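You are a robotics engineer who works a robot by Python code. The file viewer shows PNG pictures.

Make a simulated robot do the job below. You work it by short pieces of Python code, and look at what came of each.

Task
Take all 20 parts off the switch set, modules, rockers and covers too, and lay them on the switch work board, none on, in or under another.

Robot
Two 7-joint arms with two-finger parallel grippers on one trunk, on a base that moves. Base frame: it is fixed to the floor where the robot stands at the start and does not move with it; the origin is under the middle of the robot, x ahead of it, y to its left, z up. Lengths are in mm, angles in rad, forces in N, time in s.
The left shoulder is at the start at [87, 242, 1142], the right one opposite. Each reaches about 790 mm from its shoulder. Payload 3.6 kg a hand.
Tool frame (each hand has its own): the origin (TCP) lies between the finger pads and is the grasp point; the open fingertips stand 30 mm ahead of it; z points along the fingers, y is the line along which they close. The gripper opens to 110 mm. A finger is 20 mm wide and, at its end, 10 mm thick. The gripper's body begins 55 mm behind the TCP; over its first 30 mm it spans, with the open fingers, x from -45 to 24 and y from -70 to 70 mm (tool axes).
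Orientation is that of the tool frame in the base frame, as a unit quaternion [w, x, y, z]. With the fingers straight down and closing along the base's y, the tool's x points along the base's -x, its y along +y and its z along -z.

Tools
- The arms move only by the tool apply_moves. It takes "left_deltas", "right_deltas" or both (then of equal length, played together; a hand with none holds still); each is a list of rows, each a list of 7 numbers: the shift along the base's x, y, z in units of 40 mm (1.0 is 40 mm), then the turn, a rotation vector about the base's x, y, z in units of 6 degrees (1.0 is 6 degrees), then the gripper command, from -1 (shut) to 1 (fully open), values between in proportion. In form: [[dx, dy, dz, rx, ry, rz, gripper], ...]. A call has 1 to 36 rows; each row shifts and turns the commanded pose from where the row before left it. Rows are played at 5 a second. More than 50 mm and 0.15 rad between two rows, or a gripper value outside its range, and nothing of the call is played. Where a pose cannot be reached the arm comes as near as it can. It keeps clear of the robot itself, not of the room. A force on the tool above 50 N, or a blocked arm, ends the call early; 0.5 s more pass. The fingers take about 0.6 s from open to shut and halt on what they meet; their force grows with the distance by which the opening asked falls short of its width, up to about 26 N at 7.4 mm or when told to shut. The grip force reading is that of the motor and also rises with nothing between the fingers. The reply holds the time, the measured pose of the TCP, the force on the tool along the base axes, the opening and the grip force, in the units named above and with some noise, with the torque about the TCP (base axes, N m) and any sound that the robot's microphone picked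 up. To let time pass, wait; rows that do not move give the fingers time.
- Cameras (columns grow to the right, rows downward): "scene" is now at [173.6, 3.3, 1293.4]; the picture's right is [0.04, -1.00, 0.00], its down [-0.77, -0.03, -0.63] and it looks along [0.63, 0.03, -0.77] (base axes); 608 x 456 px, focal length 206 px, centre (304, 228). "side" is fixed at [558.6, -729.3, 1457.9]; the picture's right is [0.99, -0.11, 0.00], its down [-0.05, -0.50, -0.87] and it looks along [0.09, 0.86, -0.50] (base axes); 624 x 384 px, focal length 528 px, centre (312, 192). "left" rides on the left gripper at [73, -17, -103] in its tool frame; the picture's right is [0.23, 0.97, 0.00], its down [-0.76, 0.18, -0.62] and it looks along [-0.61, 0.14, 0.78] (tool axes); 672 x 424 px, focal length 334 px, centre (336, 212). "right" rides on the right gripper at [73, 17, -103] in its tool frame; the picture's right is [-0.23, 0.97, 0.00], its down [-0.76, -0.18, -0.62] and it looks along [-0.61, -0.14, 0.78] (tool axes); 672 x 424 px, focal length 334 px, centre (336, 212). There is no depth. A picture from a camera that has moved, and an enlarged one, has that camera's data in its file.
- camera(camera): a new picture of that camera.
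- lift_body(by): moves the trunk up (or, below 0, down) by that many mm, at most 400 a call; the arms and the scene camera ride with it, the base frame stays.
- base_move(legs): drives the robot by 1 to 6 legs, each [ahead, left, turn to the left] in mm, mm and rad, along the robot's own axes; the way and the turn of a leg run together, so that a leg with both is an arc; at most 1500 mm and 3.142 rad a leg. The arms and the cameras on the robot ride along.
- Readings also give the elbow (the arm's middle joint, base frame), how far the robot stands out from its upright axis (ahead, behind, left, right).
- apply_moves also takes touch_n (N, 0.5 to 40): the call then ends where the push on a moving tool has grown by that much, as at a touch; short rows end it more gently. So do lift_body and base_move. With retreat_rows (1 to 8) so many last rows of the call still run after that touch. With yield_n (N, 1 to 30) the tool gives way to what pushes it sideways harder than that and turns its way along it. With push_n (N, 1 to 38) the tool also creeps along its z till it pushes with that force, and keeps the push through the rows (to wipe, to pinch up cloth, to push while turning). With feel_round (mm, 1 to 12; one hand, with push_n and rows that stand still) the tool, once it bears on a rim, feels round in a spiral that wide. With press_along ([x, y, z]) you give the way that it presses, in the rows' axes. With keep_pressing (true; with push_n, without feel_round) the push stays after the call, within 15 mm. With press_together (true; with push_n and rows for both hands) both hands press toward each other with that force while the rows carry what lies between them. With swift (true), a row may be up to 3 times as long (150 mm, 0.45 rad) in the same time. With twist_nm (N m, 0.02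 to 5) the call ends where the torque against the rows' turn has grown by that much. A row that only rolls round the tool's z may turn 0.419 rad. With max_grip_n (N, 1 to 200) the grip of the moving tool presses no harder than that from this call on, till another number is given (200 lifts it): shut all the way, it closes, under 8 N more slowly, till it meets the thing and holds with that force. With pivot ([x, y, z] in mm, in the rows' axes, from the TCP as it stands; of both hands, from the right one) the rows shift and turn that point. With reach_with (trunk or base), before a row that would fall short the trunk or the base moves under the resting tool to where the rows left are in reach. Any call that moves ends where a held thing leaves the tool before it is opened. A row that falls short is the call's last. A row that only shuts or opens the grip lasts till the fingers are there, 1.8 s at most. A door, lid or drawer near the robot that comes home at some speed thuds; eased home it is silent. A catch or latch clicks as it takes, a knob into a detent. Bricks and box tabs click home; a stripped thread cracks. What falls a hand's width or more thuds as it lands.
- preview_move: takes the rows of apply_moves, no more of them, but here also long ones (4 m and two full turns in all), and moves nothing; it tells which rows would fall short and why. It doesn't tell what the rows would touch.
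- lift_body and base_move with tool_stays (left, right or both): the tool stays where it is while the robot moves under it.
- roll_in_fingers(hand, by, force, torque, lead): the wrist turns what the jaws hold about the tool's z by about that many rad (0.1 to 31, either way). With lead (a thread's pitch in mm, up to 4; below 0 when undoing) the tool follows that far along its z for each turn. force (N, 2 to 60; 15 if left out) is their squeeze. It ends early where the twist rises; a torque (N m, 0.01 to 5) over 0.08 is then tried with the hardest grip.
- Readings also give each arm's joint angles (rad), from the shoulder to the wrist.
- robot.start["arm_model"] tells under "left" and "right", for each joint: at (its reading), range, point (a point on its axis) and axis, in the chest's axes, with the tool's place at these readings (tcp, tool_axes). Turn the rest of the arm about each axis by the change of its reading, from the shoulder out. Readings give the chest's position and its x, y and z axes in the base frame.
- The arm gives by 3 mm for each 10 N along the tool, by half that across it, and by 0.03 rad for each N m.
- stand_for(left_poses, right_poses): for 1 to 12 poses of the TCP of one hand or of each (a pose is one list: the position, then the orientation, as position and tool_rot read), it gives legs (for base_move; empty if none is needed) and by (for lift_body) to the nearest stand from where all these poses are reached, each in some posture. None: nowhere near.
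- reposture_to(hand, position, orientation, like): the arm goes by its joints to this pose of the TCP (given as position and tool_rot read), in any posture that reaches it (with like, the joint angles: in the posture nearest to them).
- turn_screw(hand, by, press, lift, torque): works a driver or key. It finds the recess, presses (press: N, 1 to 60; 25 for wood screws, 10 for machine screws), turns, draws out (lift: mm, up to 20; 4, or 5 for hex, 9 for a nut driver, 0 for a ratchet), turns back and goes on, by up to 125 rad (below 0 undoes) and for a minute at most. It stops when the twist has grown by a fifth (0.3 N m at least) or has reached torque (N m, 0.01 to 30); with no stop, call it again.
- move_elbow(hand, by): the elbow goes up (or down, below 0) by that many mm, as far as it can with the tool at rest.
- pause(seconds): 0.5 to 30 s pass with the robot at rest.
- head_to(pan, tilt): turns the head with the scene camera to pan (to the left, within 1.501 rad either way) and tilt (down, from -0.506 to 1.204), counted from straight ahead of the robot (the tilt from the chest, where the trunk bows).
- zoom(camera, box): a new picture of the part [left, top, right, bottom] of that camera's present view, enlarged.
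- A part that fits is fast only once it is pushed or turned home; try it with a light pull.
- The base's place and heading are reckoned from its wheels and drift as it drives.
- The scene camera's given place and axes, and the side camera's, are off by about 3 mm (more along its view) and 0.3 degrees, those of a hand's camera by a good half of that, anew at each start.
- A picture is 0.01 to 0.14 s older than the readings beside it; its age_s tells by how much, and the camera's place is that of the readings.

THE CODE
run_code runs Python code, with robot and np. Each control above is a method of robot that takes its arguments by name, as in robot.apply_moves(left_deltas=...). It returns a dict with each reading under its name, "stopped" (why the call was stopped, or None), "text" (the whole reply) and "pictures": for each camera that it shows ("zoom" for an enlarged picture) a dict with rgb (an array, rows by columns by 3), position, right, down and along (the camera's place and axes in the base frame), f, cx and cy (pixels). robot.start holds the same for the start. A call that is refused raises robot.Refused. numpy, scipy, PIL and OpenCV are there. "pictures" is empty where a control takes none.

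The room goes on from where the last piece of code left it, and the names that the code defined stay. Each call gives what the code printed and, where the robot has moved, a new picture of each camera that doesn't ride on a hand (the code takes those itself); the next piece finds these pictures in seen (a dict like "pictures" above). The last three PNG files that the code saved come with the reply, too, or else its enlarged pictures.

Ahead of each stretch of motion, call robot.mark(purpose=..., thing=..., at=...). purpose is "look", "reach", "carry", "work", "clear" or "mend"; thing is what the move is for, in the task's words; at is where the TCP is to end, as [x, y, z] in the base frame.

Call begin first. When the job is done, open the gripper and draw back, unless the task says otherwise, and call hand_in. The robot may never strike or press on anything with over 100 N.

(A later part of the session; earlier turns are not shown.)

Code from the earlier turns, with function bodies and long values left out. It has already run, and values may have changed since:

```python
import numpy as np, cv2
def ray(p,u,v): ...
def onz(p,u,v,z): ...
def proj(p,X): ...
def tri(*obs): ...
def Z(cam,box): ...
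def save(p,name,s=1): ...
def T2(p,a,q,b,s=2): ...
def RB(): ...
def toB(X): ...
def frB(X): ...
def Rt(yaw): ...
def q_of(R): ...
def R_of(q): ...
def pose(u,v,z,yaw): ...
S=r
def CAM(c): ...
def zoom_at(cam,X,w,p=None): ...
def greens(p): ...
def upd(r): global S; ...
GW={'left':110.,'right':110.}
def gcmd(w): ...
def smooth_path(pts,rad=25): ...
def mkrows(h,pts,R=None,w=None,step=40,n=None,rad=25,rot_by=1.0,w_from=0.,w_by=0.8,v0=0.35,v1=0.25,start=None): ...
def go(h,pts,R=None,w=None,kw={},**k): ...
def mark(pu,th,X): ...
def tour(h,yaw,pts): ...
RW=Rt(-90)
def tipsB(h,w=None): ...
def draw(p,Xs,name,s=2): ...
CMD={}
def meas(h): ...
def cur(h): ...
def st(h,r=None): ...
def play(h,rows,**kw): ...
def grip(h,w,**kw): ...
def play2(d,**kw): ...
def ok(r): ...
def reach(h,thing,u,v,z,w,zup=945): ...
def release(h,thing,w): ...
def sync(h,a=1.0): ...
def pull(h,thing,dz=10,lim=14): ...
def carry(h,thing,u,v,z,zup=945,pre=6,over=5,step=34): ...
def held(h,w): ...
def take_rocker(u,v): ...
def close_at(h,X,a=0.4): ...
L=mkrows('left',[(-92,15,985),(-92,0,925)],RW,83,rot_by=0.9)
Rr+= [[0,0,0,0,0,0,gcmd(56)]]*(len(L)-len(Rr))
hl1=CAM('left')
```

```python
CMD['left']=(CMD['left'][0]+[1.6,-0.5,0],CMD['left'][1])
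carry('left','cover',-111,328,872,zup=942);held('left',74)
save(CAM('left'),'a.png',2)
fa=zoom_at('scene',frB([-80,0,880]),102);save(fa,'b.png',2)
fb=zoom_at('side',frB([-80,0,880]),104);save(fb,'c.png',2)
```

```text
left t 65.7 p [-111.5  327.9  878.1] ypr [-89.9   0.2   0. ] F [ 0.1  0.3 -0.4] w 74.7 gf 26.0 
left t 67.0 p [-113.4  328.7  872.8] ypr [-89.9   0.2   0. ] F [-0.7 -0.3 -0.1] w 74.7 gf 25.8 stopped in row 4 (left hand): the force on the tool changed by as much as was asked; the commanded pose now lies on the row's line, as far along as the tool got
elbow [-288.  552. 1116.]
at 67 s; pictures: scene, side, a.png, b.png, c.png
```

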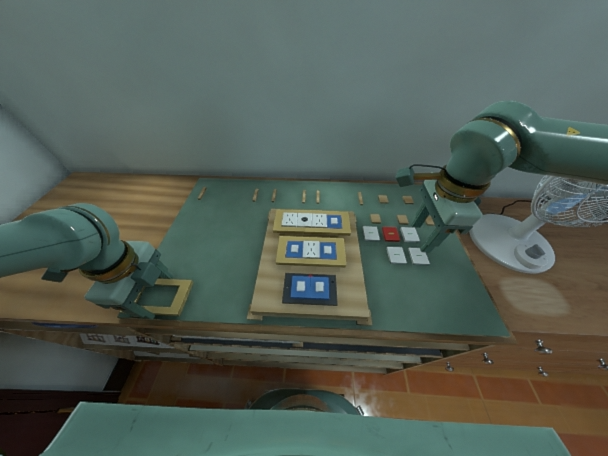

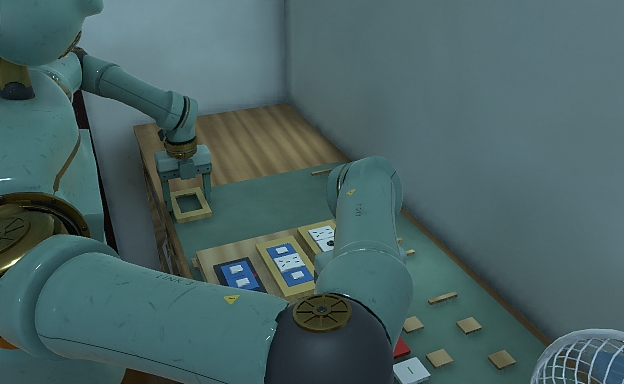

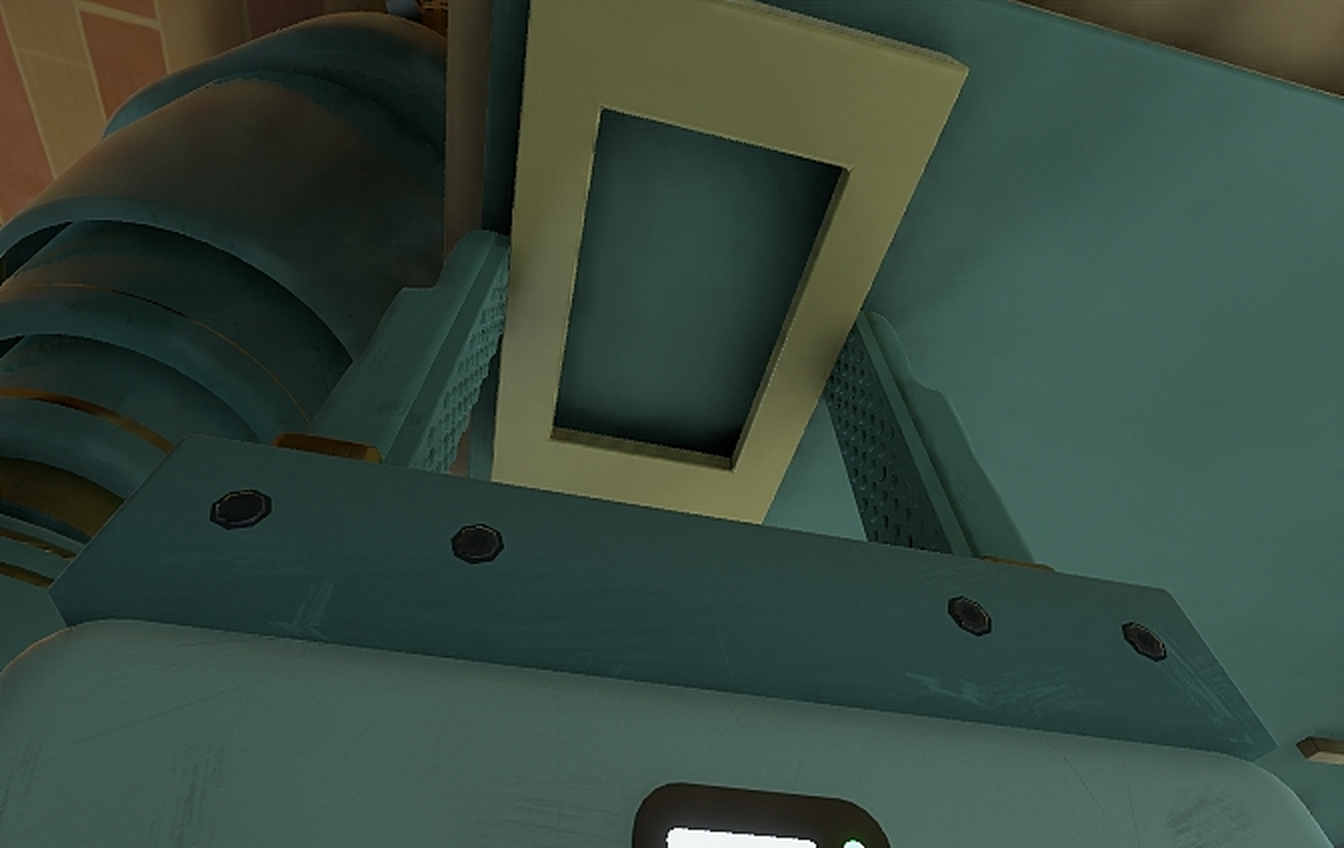

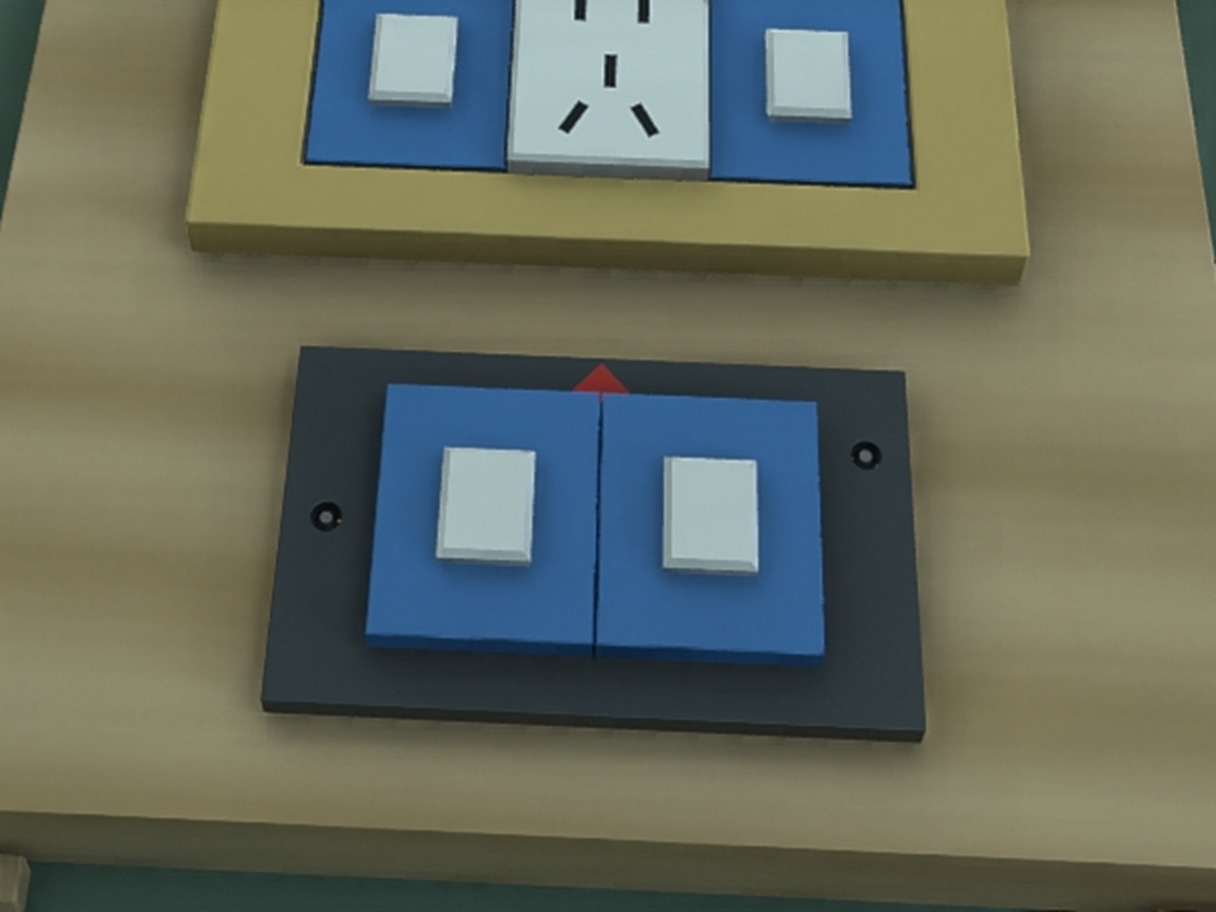

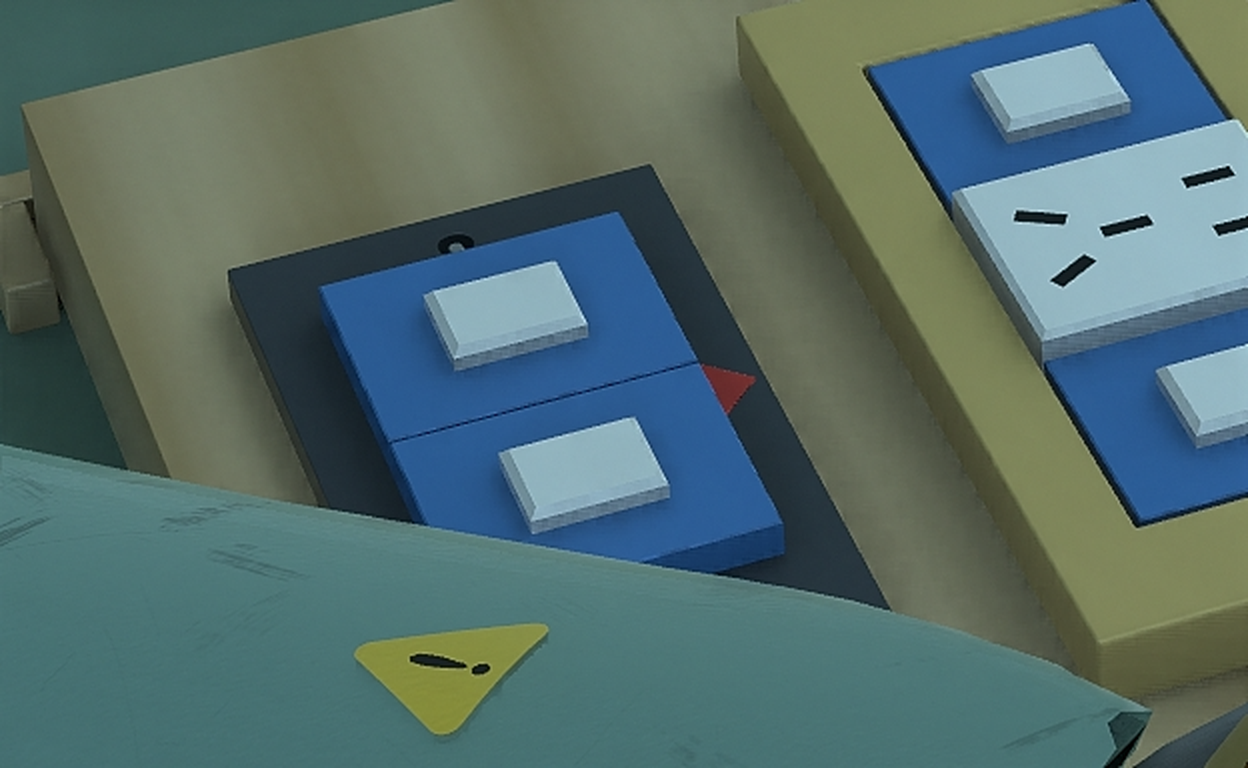

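```python
for a in [(301,346),(905,372),(925,731),(262,700)]: print(toB(onz(fa,a[0]/2,a[1]/2,874)))
for a in [(388,384),(817,402),(825,653),(366,634)]: print(toB(onz(fa,a[0]/2,a[1]/2,880)))
print(toB(T2(fa,(301,346),fb,(650,165))[0]),toB(T2(fa,(388,384),fb,(620,211))[0]),toB(T2(fa,(262,700),fb,(228,270))[0]),toB(T2(fa,(366,634),fb,(319,286))[0]))
sync('left',0.4)
release('left','cover',82)
reach('left','cover',0,0,916,82,zup=942)
sync('left',0.5)
hl1=CAM('left');draw(hl1,tipsB('left')+[frB([a*37.2,b*79.5,880]) for a in(-1,1) for b in (-1,0,1)],'a.png')
```

```text
[-57.19  58.03 874.  ]
[-57.19 -54.24 874.  ]
[-123.08  -54.25  874.  ]
[-123.15   57.74  874.  ]
[-67.05  40.69 880.  ]
[-66.92 -37.16 880.  ]
[-112.86  -37.22  880.  ]
[-113.27   40.62  880.  ]
[-58.23  57.86 874.18] [-68.01  40.55 880.37] [-123.9    57.63  874.19] [-114.05   40.51  880.4 ]
left t 67.7 p [-114.1  328.6  873.9] ypr [-89.9   0.2   0. ] F [ 0.3 -0.1  0.6] w 81.7 gf 0.1 
left t 71.1 p [ -1.3   0.1 915.3] ypr [-90.    0.3   0. ] F [-0.5 -0.   0. ] w 81.7 gf 0.0
at 71 s; pictures: scene, side, a.png
```

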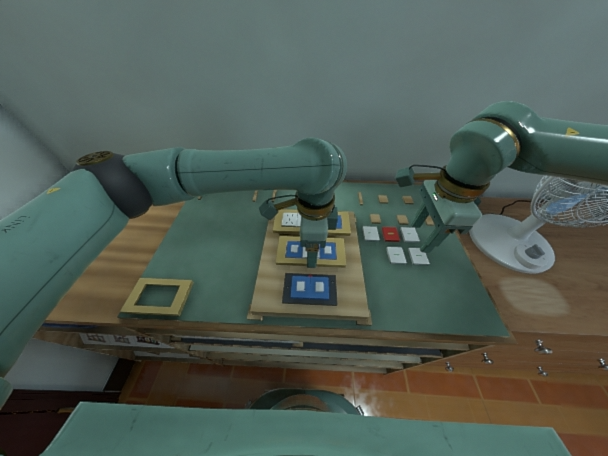

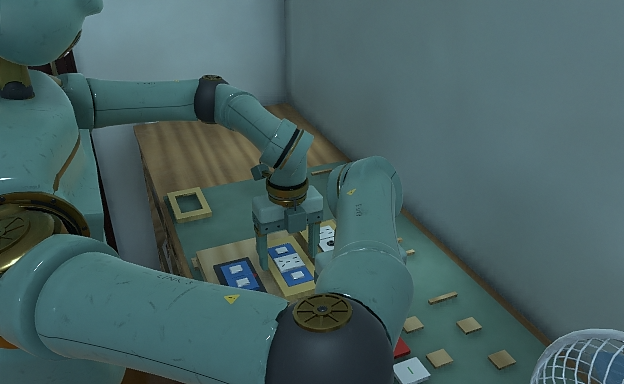

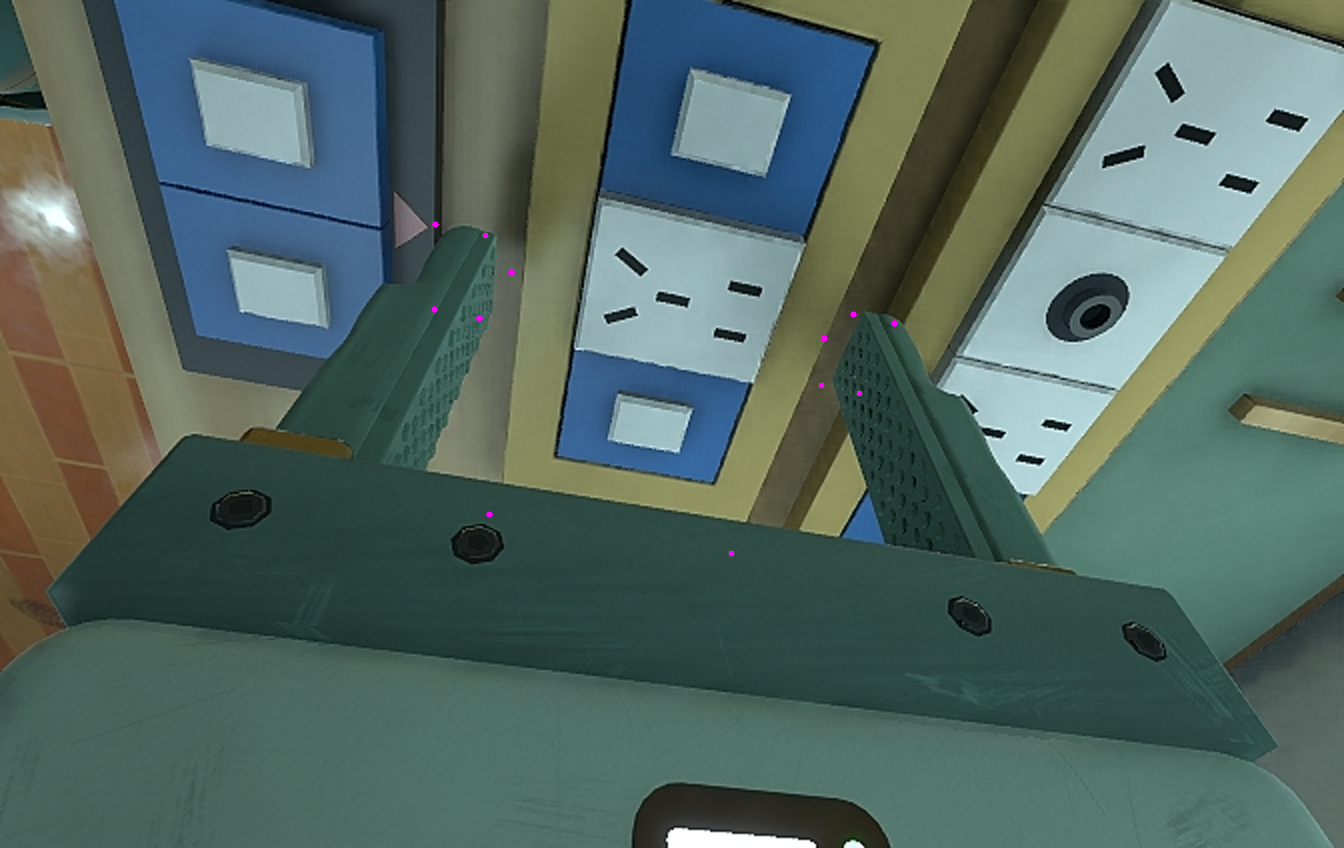

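```python
ok(go('left',[(0,0,901)],RW,n=3,v0=1,v1=0.7,kw=dict(touch_n=3)))
close_at('left',(0,0,901));held('left',74)
ok(pull('left','cover',12));held('left',74)
assert abs(S['left_wrist_force'][2])<3
carry('left','cover',-22,240,872.5,zup=944);held('left',74)
save(CAM('left'),'a.png',2)
```

```text
left t 72.1 p [ -0.2  -1.3 902.1] ypr [-90.    0.3   0. ] F [-0.3 -0.1  0.6] w 81.7 gf 0.1 
left t 73.0 p [ -0.2  -1.3 902.3] ypr [-90.    0.2   0. ] F [1.9 0.4 0. ] w 74.5 gf 25.9 
left t 74.0 p [  0.7  -0.5 913.7] ypr [-90.    0.2   0. ] F [-0.7 -0.1  0.1] w 74.5 gf 26.4 heard: pop
left t 77.0 p [-21.3 242.  876.4] ypr [-90.   0.  -0.] F [ 0.5  0.8 -0.1] w 74.5 gf 26.2 
left t 78.0 p [-21.3 240.2 874. ] ypr [-89.9   0.   -0. ] F [ 0.3 -0.3 -0.4] w 74.5 gf 26.5 stopped in row 3 (left hand): the force on the tool changed by as much as was asked; the commanded pose now lies on the row's line, as far along as the tool got
elbow [-171.  490. 1074.]
at 78 s; pictures: scene, side, a.png
```

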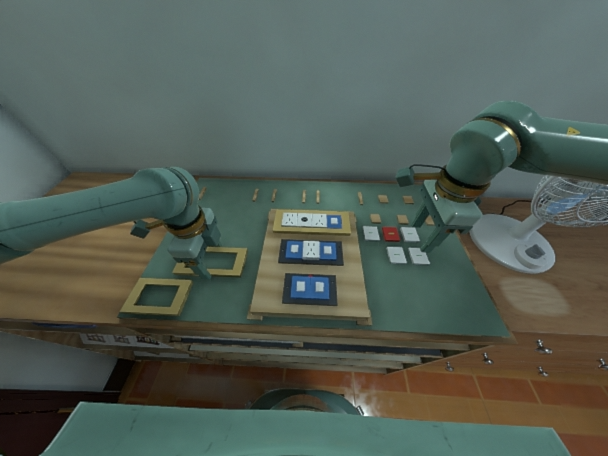

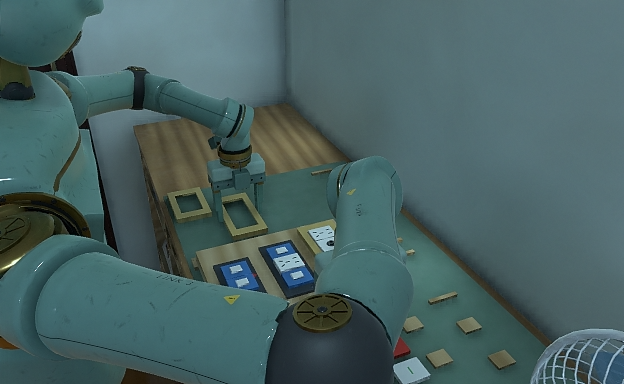

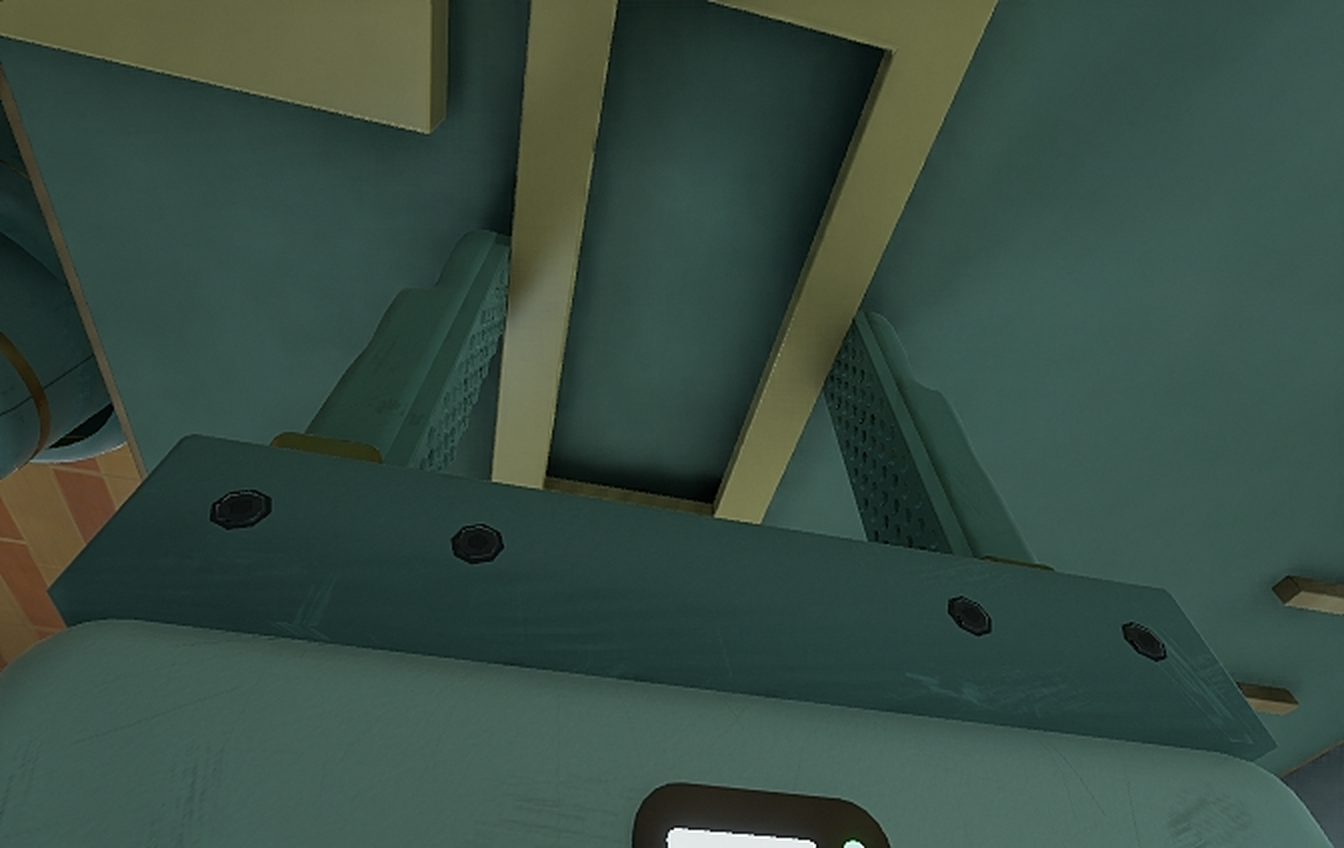

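```python
release('left','cover',83);sync('left',0.3)
reach('left','cover',92,0,913,83,zup=942);sync('left',0.5)
ok(go('left',[(92,0,901)],RW,n=3,v0=1,v1=0.7,kw=dict(touch_n=3)))
close_at('left',(92,0,901));held('left',74)
ok(pull('left','cover',12));held('left',74)
assert abs(S['left_wrist_force'][2])<3
carry('left','cover',71,255,873.5,zup=946);held('left',74)
save(CAM('left'),'a.png',2)
save(Z('scene',[110,170,390,340]),'b.png',2)
```

```text
left t 78.7 p [-20.7 240.3 873.5] ypr [-89.9   0.2   0. ] F [ 0.3 -0.1  0. ] w 83.5 gf 0.1 
left t 81.6 p [ 91.2  -0.7 914.7] ypr [-89.9   0.1   0.2] F [-0.1 -0.5  0.6] w 83.5 gf 0.1 
left t 82.7 p [ 93.5   0.6 901. ] ypr [-90.    0.1   0.2] F [-0.9  0.2  0. ] w 83.5 gf 0.0 
left t 83.7 p [ 93.5   0.6 900.6] ypr [-90.    0.3  -0. ] F [-3.3  1.5 -0.2] w 74.9 gf 25.9 
left t 84.7 p [ 92.9   0.3 913.3] ypr [-90.    0.3  -0. ] F [-0.3  0.1 -0.6] w 74.9 gf 26.2 heard: pop
left t 87.7 p [ 71.9 256.1 879. ] ypr [-90.    0.3   0. ] F [ 0.2  0.4 -0.9] w 74.9 gf 26.4 
left t 89.1 p [ 72.  255.3 873.2] ypr [-90.    0.3  -0. ] F [-0.1 -0.9 -0.3] w 74.9 gf 26.0 stopped in row 4 (left hand): the force on the tool changed by as much as was asked; the commanded pose now lies on the row's line, as far along as the tool got
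elbow [-137.  456. 1066.]
at 89 s; pictures: scene, side, a.png, b.png
```

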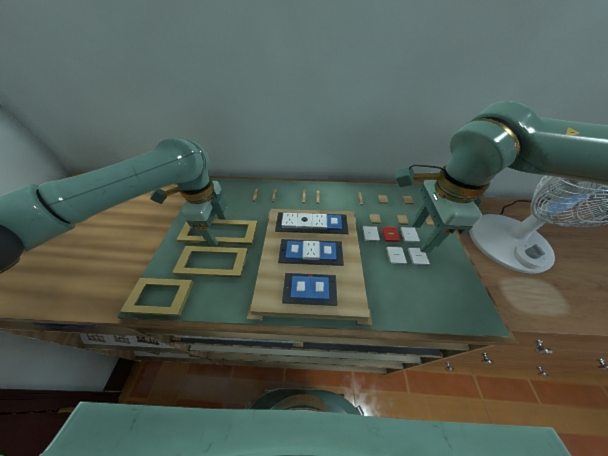

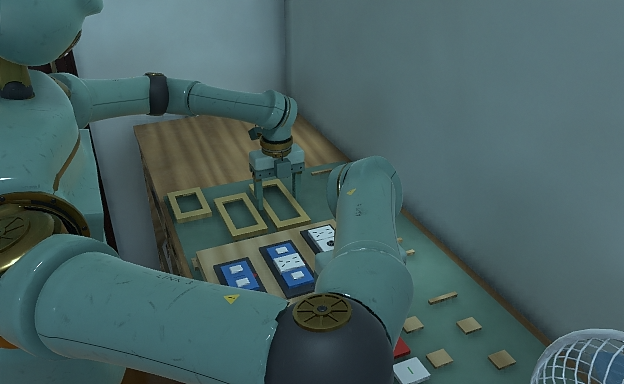

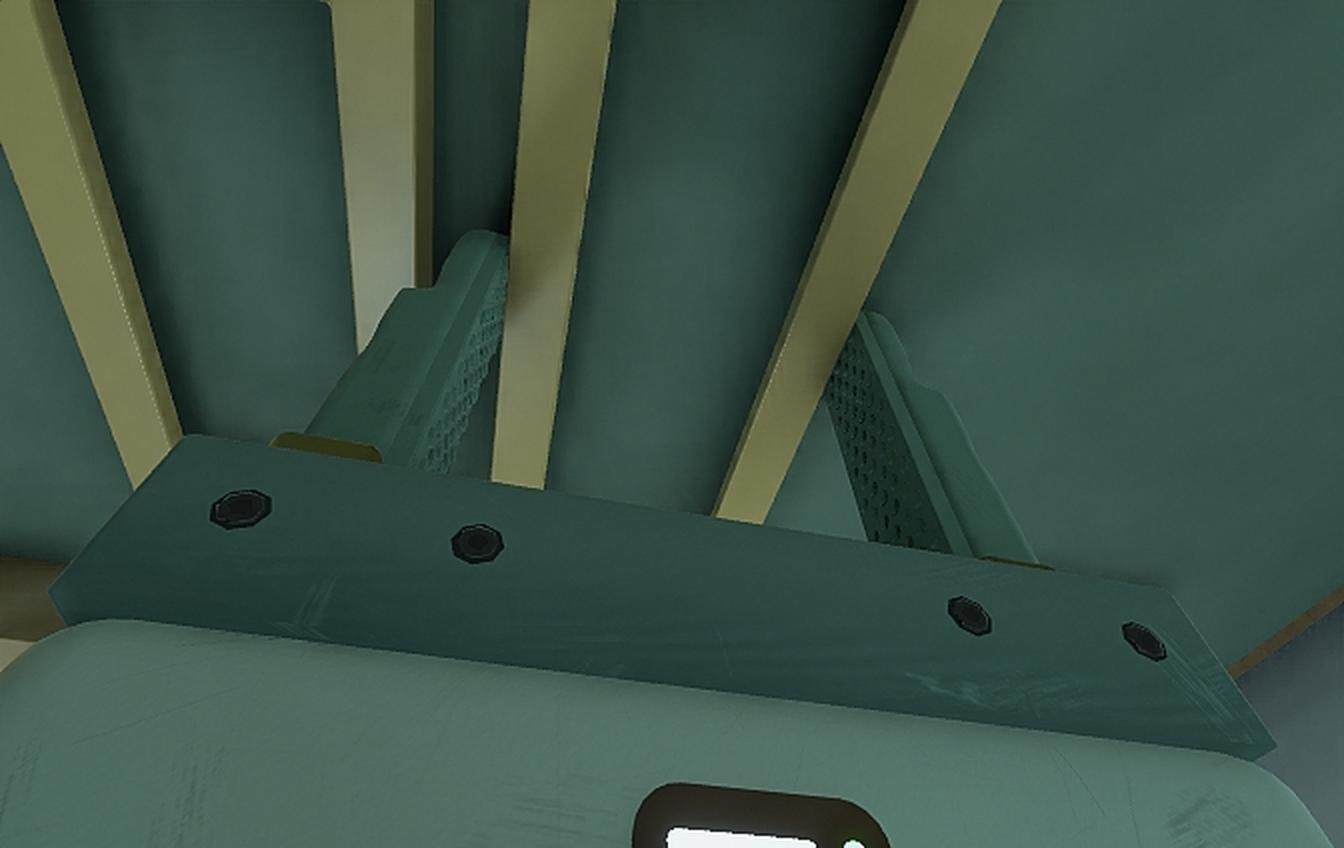

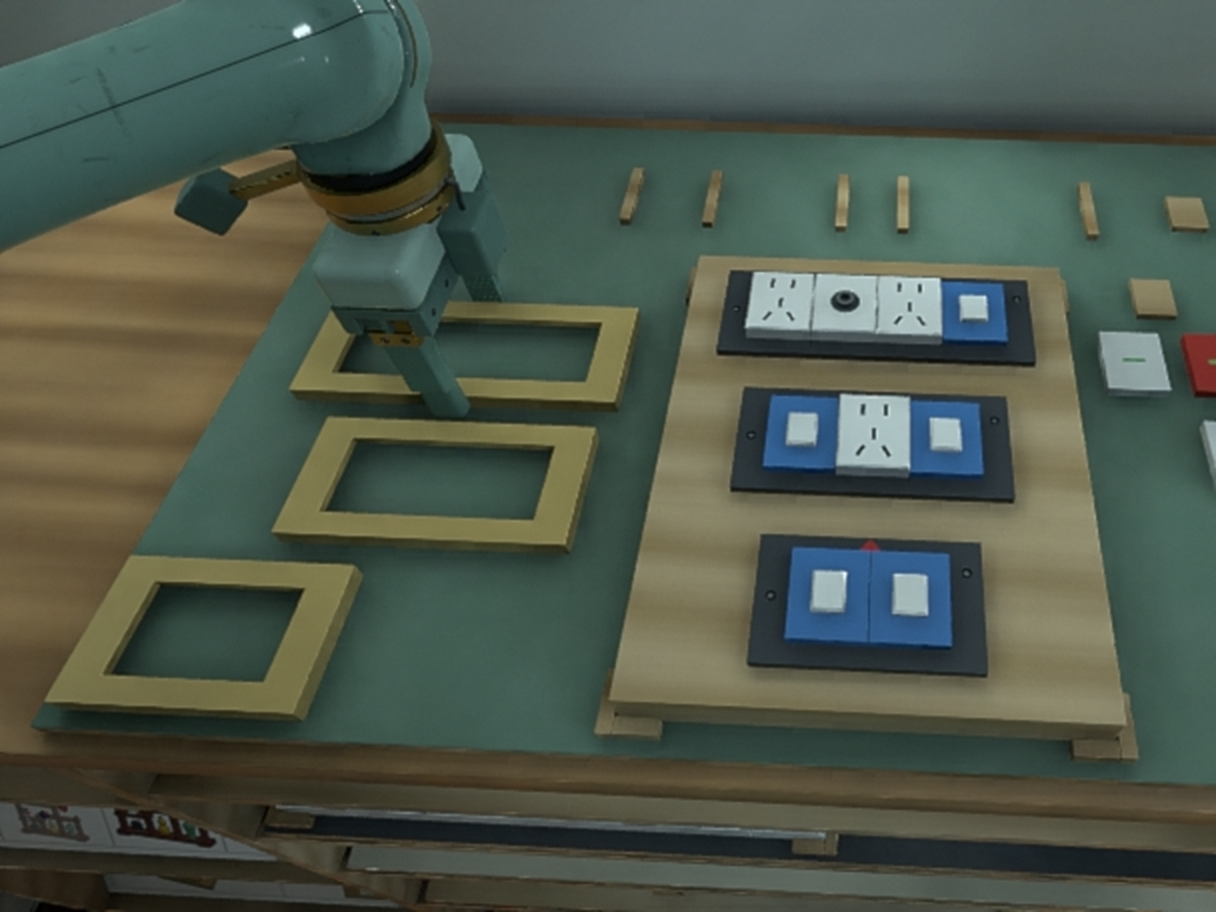

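```python
release('left','cover',82);sync('left',0.4);sync('right',0.4)
mark('reach','module',(0,-39,905.3))
Rr=mkrows('right',[(0,-39,950),(0,-39,910)],RW,56,step=36,v1=0.15)
L=mkrows('left',[(71,255,925),(60,275,950)],RW,76,n=6,w_from=0.5,w_by=1); L+=[[0,0,0,0,0,0,gcmd(76)]]*(len(Rr)-len(L))
ok(play2({'left':L,'right':Rr}));sync('right',0.4)
r=go('right',[(0,-39,905.3)],RW,n=2,v0=1,v1=1,kw=dict(touch_n=3))
close_at('right',(0,-39,905.3));held('right',46)
r=pull('right','module',10)
save(CAM('right'),'a.png',2)
save(zoom_at('scene',frB([0,0,880]),120),'b.png',2)
```

```text
left t 89.9 p [ 72.1 255.4 873.1] ypr [-90.    0.3  -0. ] F [ 0.2 -0.4  0.5] w 81.5 gf 0.1 
left t 92.0 p [ 59.3 277.1 949.3] ypr [-90.    0.1  -0.1] F [-0.2 -0.2  0. ] w 75.9 gf 0.1 
right t 92.0 p [  0.2 -38.9 909. ] ypr [-90.2   0.1  -0.1] F [-0.4 -0.4 -0.8] w 56.4 gf 0.0 
right t 92.8 p [  1.4 -38.4 903.8] ypr [-90.2   0.1  -0.1] F [-0.2 -0.   0.1] w 56.4 gf 0.1 
right t 94.0 p [  1.  -38.3 903.9] ypr [-90.    0.3  -0. ] F [-2.3 -1.2  0.1] w 45.0 gf 25.4 
right t 95.0 p [ -0.  -40.5 914.7] ypr [-90.2   0.   -0. ] F [ 0.9  0.6 -0.3] w 45.0 gf 26.1 heard: pop
at 95 s; pictures: scene, side, a.png, b.png
```

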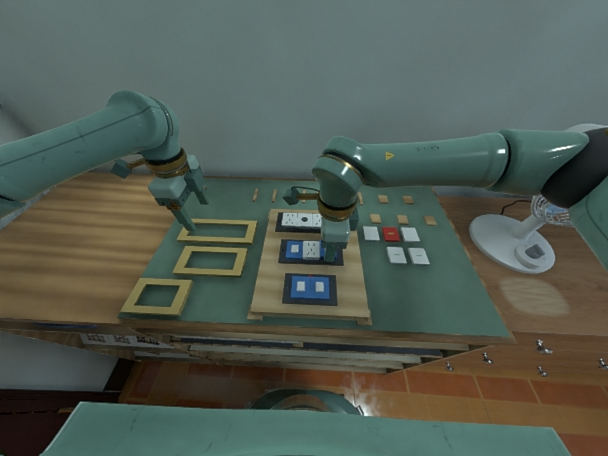

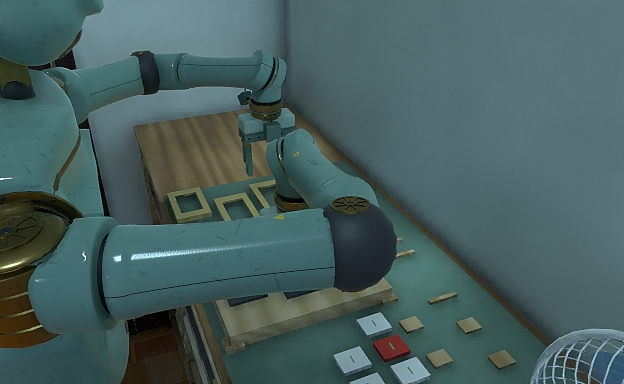

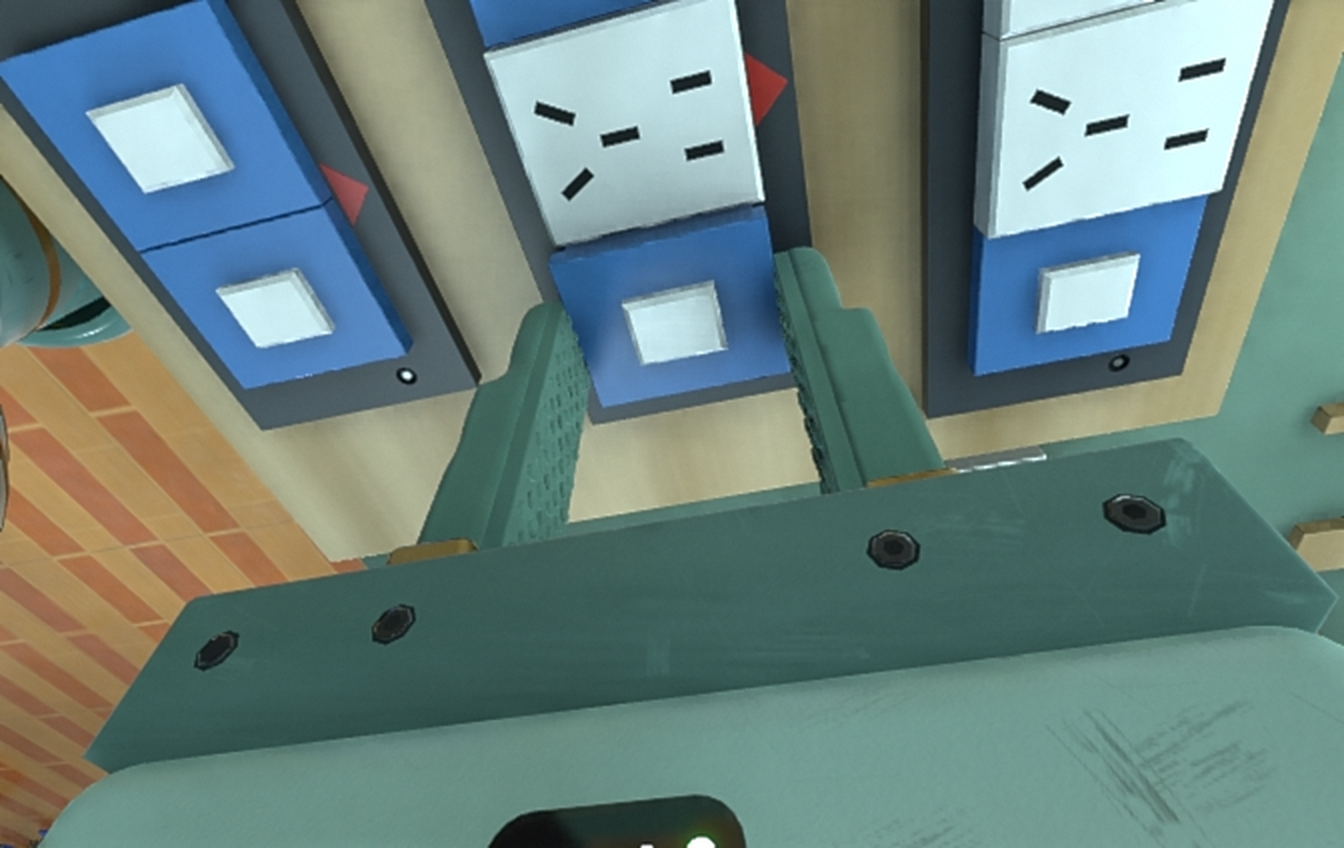

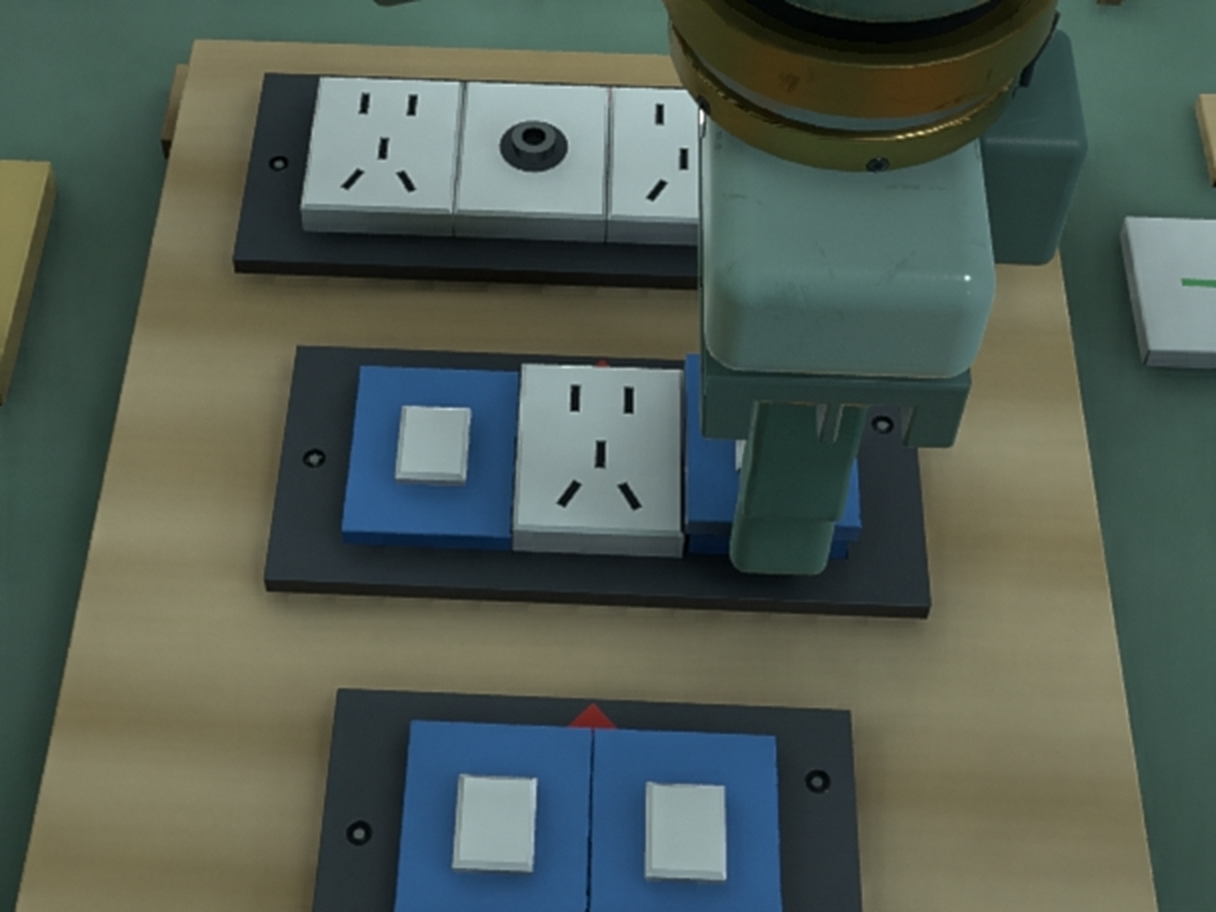

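```python
p,_=cur('right');mark('carry','module',(17,-162,890))
ok(go('right',[(p[0],p[1],968),(17,-162,965),(17,-162,904)],RW,step=28,rad=22,v0=0.25,v1=0.2));held('right',45)
m1=zoom_at('scene',frB([10,-110,870]),120);save(m1,'b.png',2)
r=go('right',[(17,-162,872)],RW,n=8,v0=1,v1=1,kw=dict(touch_n=2.5))
save(CAM('right'),'a.png',2)
```

```text
right t 97.7 p [  17.  -163.3  903.6] ypr [-90.2   0.   -0. ] F [-0.1 -0.4 -0.6] w 45.0 gf 25.6 
right t 99.4 p [  16.4 -160.7  885.6] ypr [-90.    0.1   0.1] F [-0.2 -0.3 -1.4] w 45.0 gf 26.7 stopped in row 6 (right hand): the force on the tool changed by as much as was asked; the commanded pose now lies on the row's line, as far along as the tool got
at 99 s; pictures: scene, side, b.png, a.png
```

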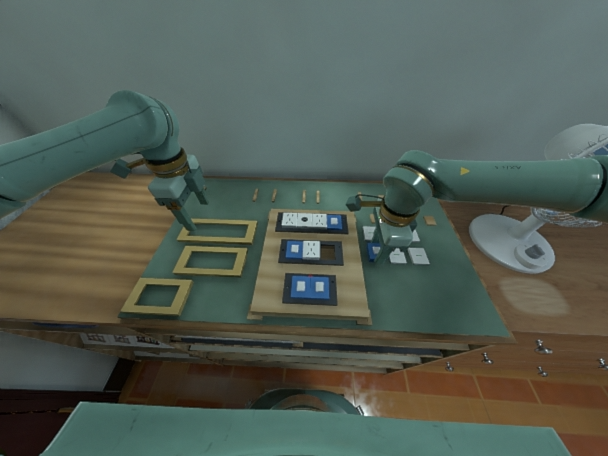

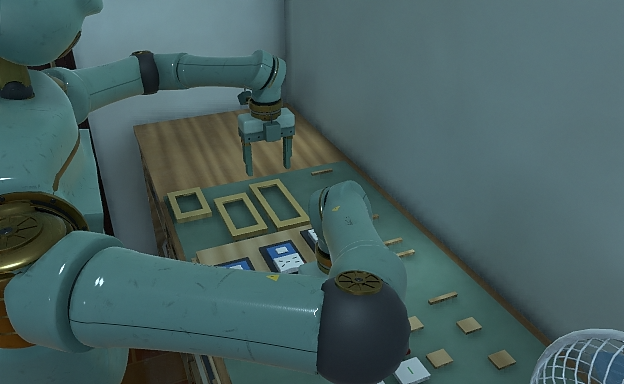

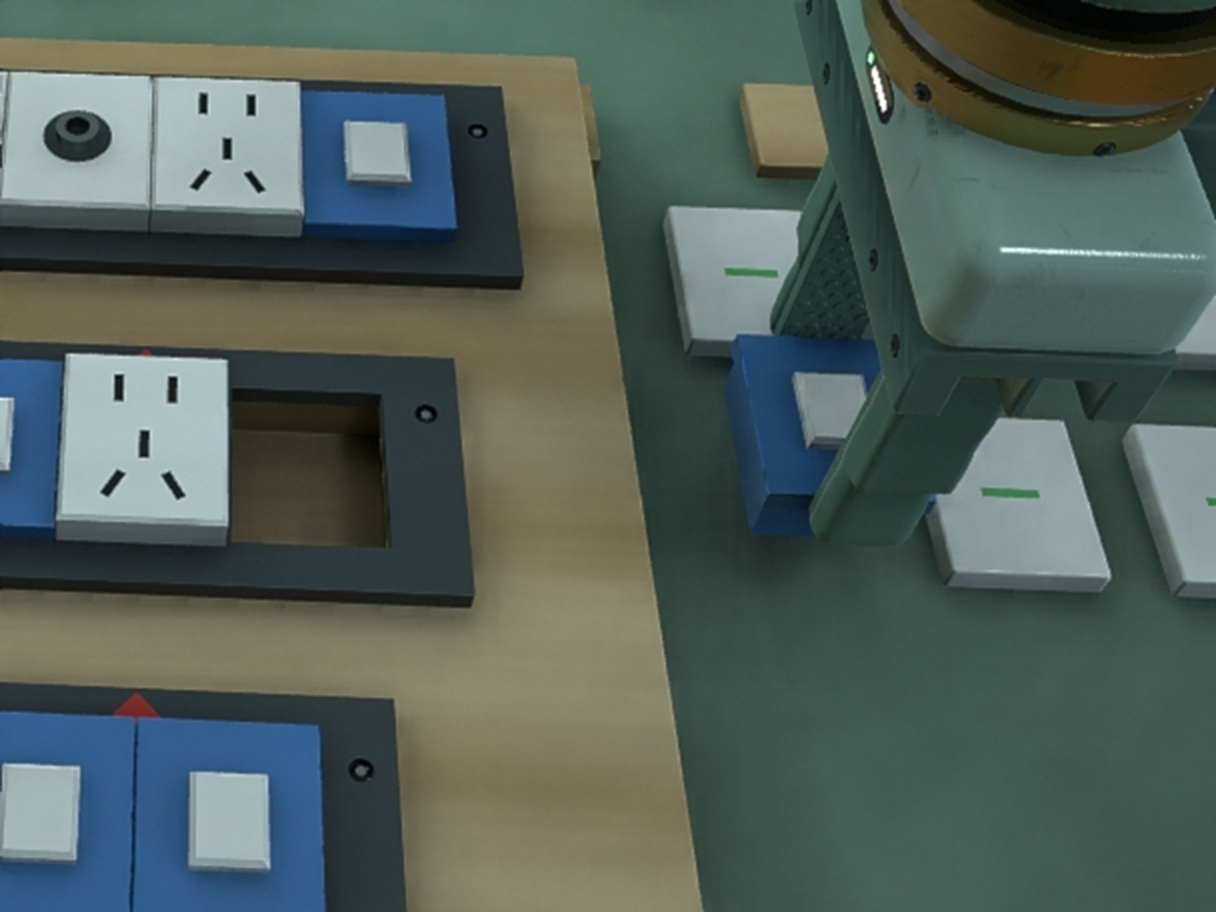

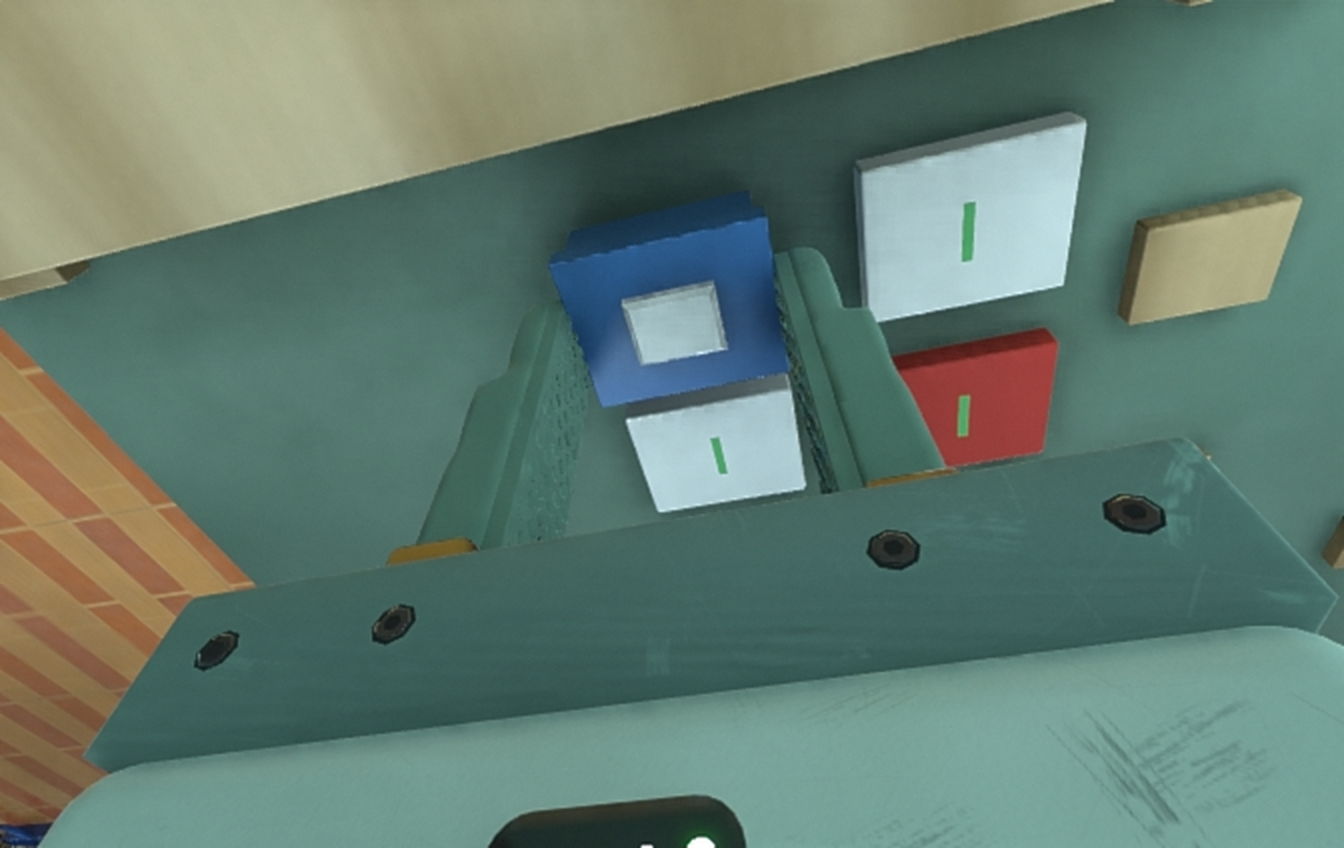

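```python
def do_module(u,v,U,V,name='module'):
    sync('right',0.3)
    reach('right',name,u,v,906.2,56,zup=946)
    r=close_at('right',(u,v,905.3));held('right',45)
    r2=ok(pull('right',name,10));held('right',45)
    assert abs(S['right_wrist_force'][2])<3
    assert 'pop' in r['text']+r2['text'],'no pop'
    r=carry('right',name,U,V,886.5,zup=962);held('right',45)
    assert r['stopped']
    release('right',name,56)
release('right','module',56)
do_module(0,0,17,-324)
save(CAM('right'),'a.png',2)
save(Z('scene',[260,190,520,350]),'b.png',2)
```

```text
right t 100.1 p [  16.5 -161.1  885.3] ypr [-90.    0.2   0. ] F [ 0.3 -0.5 -0.4] w 56.0 gf 0.0 
right t 102.6 p [ -2.1  -0.  907.5] ypr [-90.    0.3  -0. ] F [ 0.9 -0.8 -0.4] w 56.0 gf 0.0 
right t 103.7 p [ -0.3  -1.1 905.4] ypr [-90.    0.3  -0. ] F [-1.5 -0.6  0.3] w 45.0 gf 26.1 
right t 104.7 p [  0.6   0.2 915.3] ypr [-90.    0.1  -0.1] F [ 0.2 -0.1 -0.4] w 45.0 gf 26.2 heard: pop
right t 108.3 p [  18.1 -324.2  892.2] ypr [-90.    0.1   0.1] F [ 0.4  0.2 -0.5] w 45.0 gf 26.1 
right t 109.5 p [  16.9 -324.6  888.1] ypr [-90.    0.1   0.1] F [ 0.2  0.4 -0.8] w 45.0 gf 25.8 stopped in row 3 (right hand): the force on the tool changed by as much as was asked; the commanded pose now lies on the row's line, as far along as the tool got
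elbow [-197. -506. 1146.]
right t 110.2 p [  16.9 -324.7  887.9] ypr [-90.    0.2   0. ] F [ 0.7 -0.1  0.3] w 55.9 gf 0.0
at 110 s; pictures: scene, side, a.png, b.png
```

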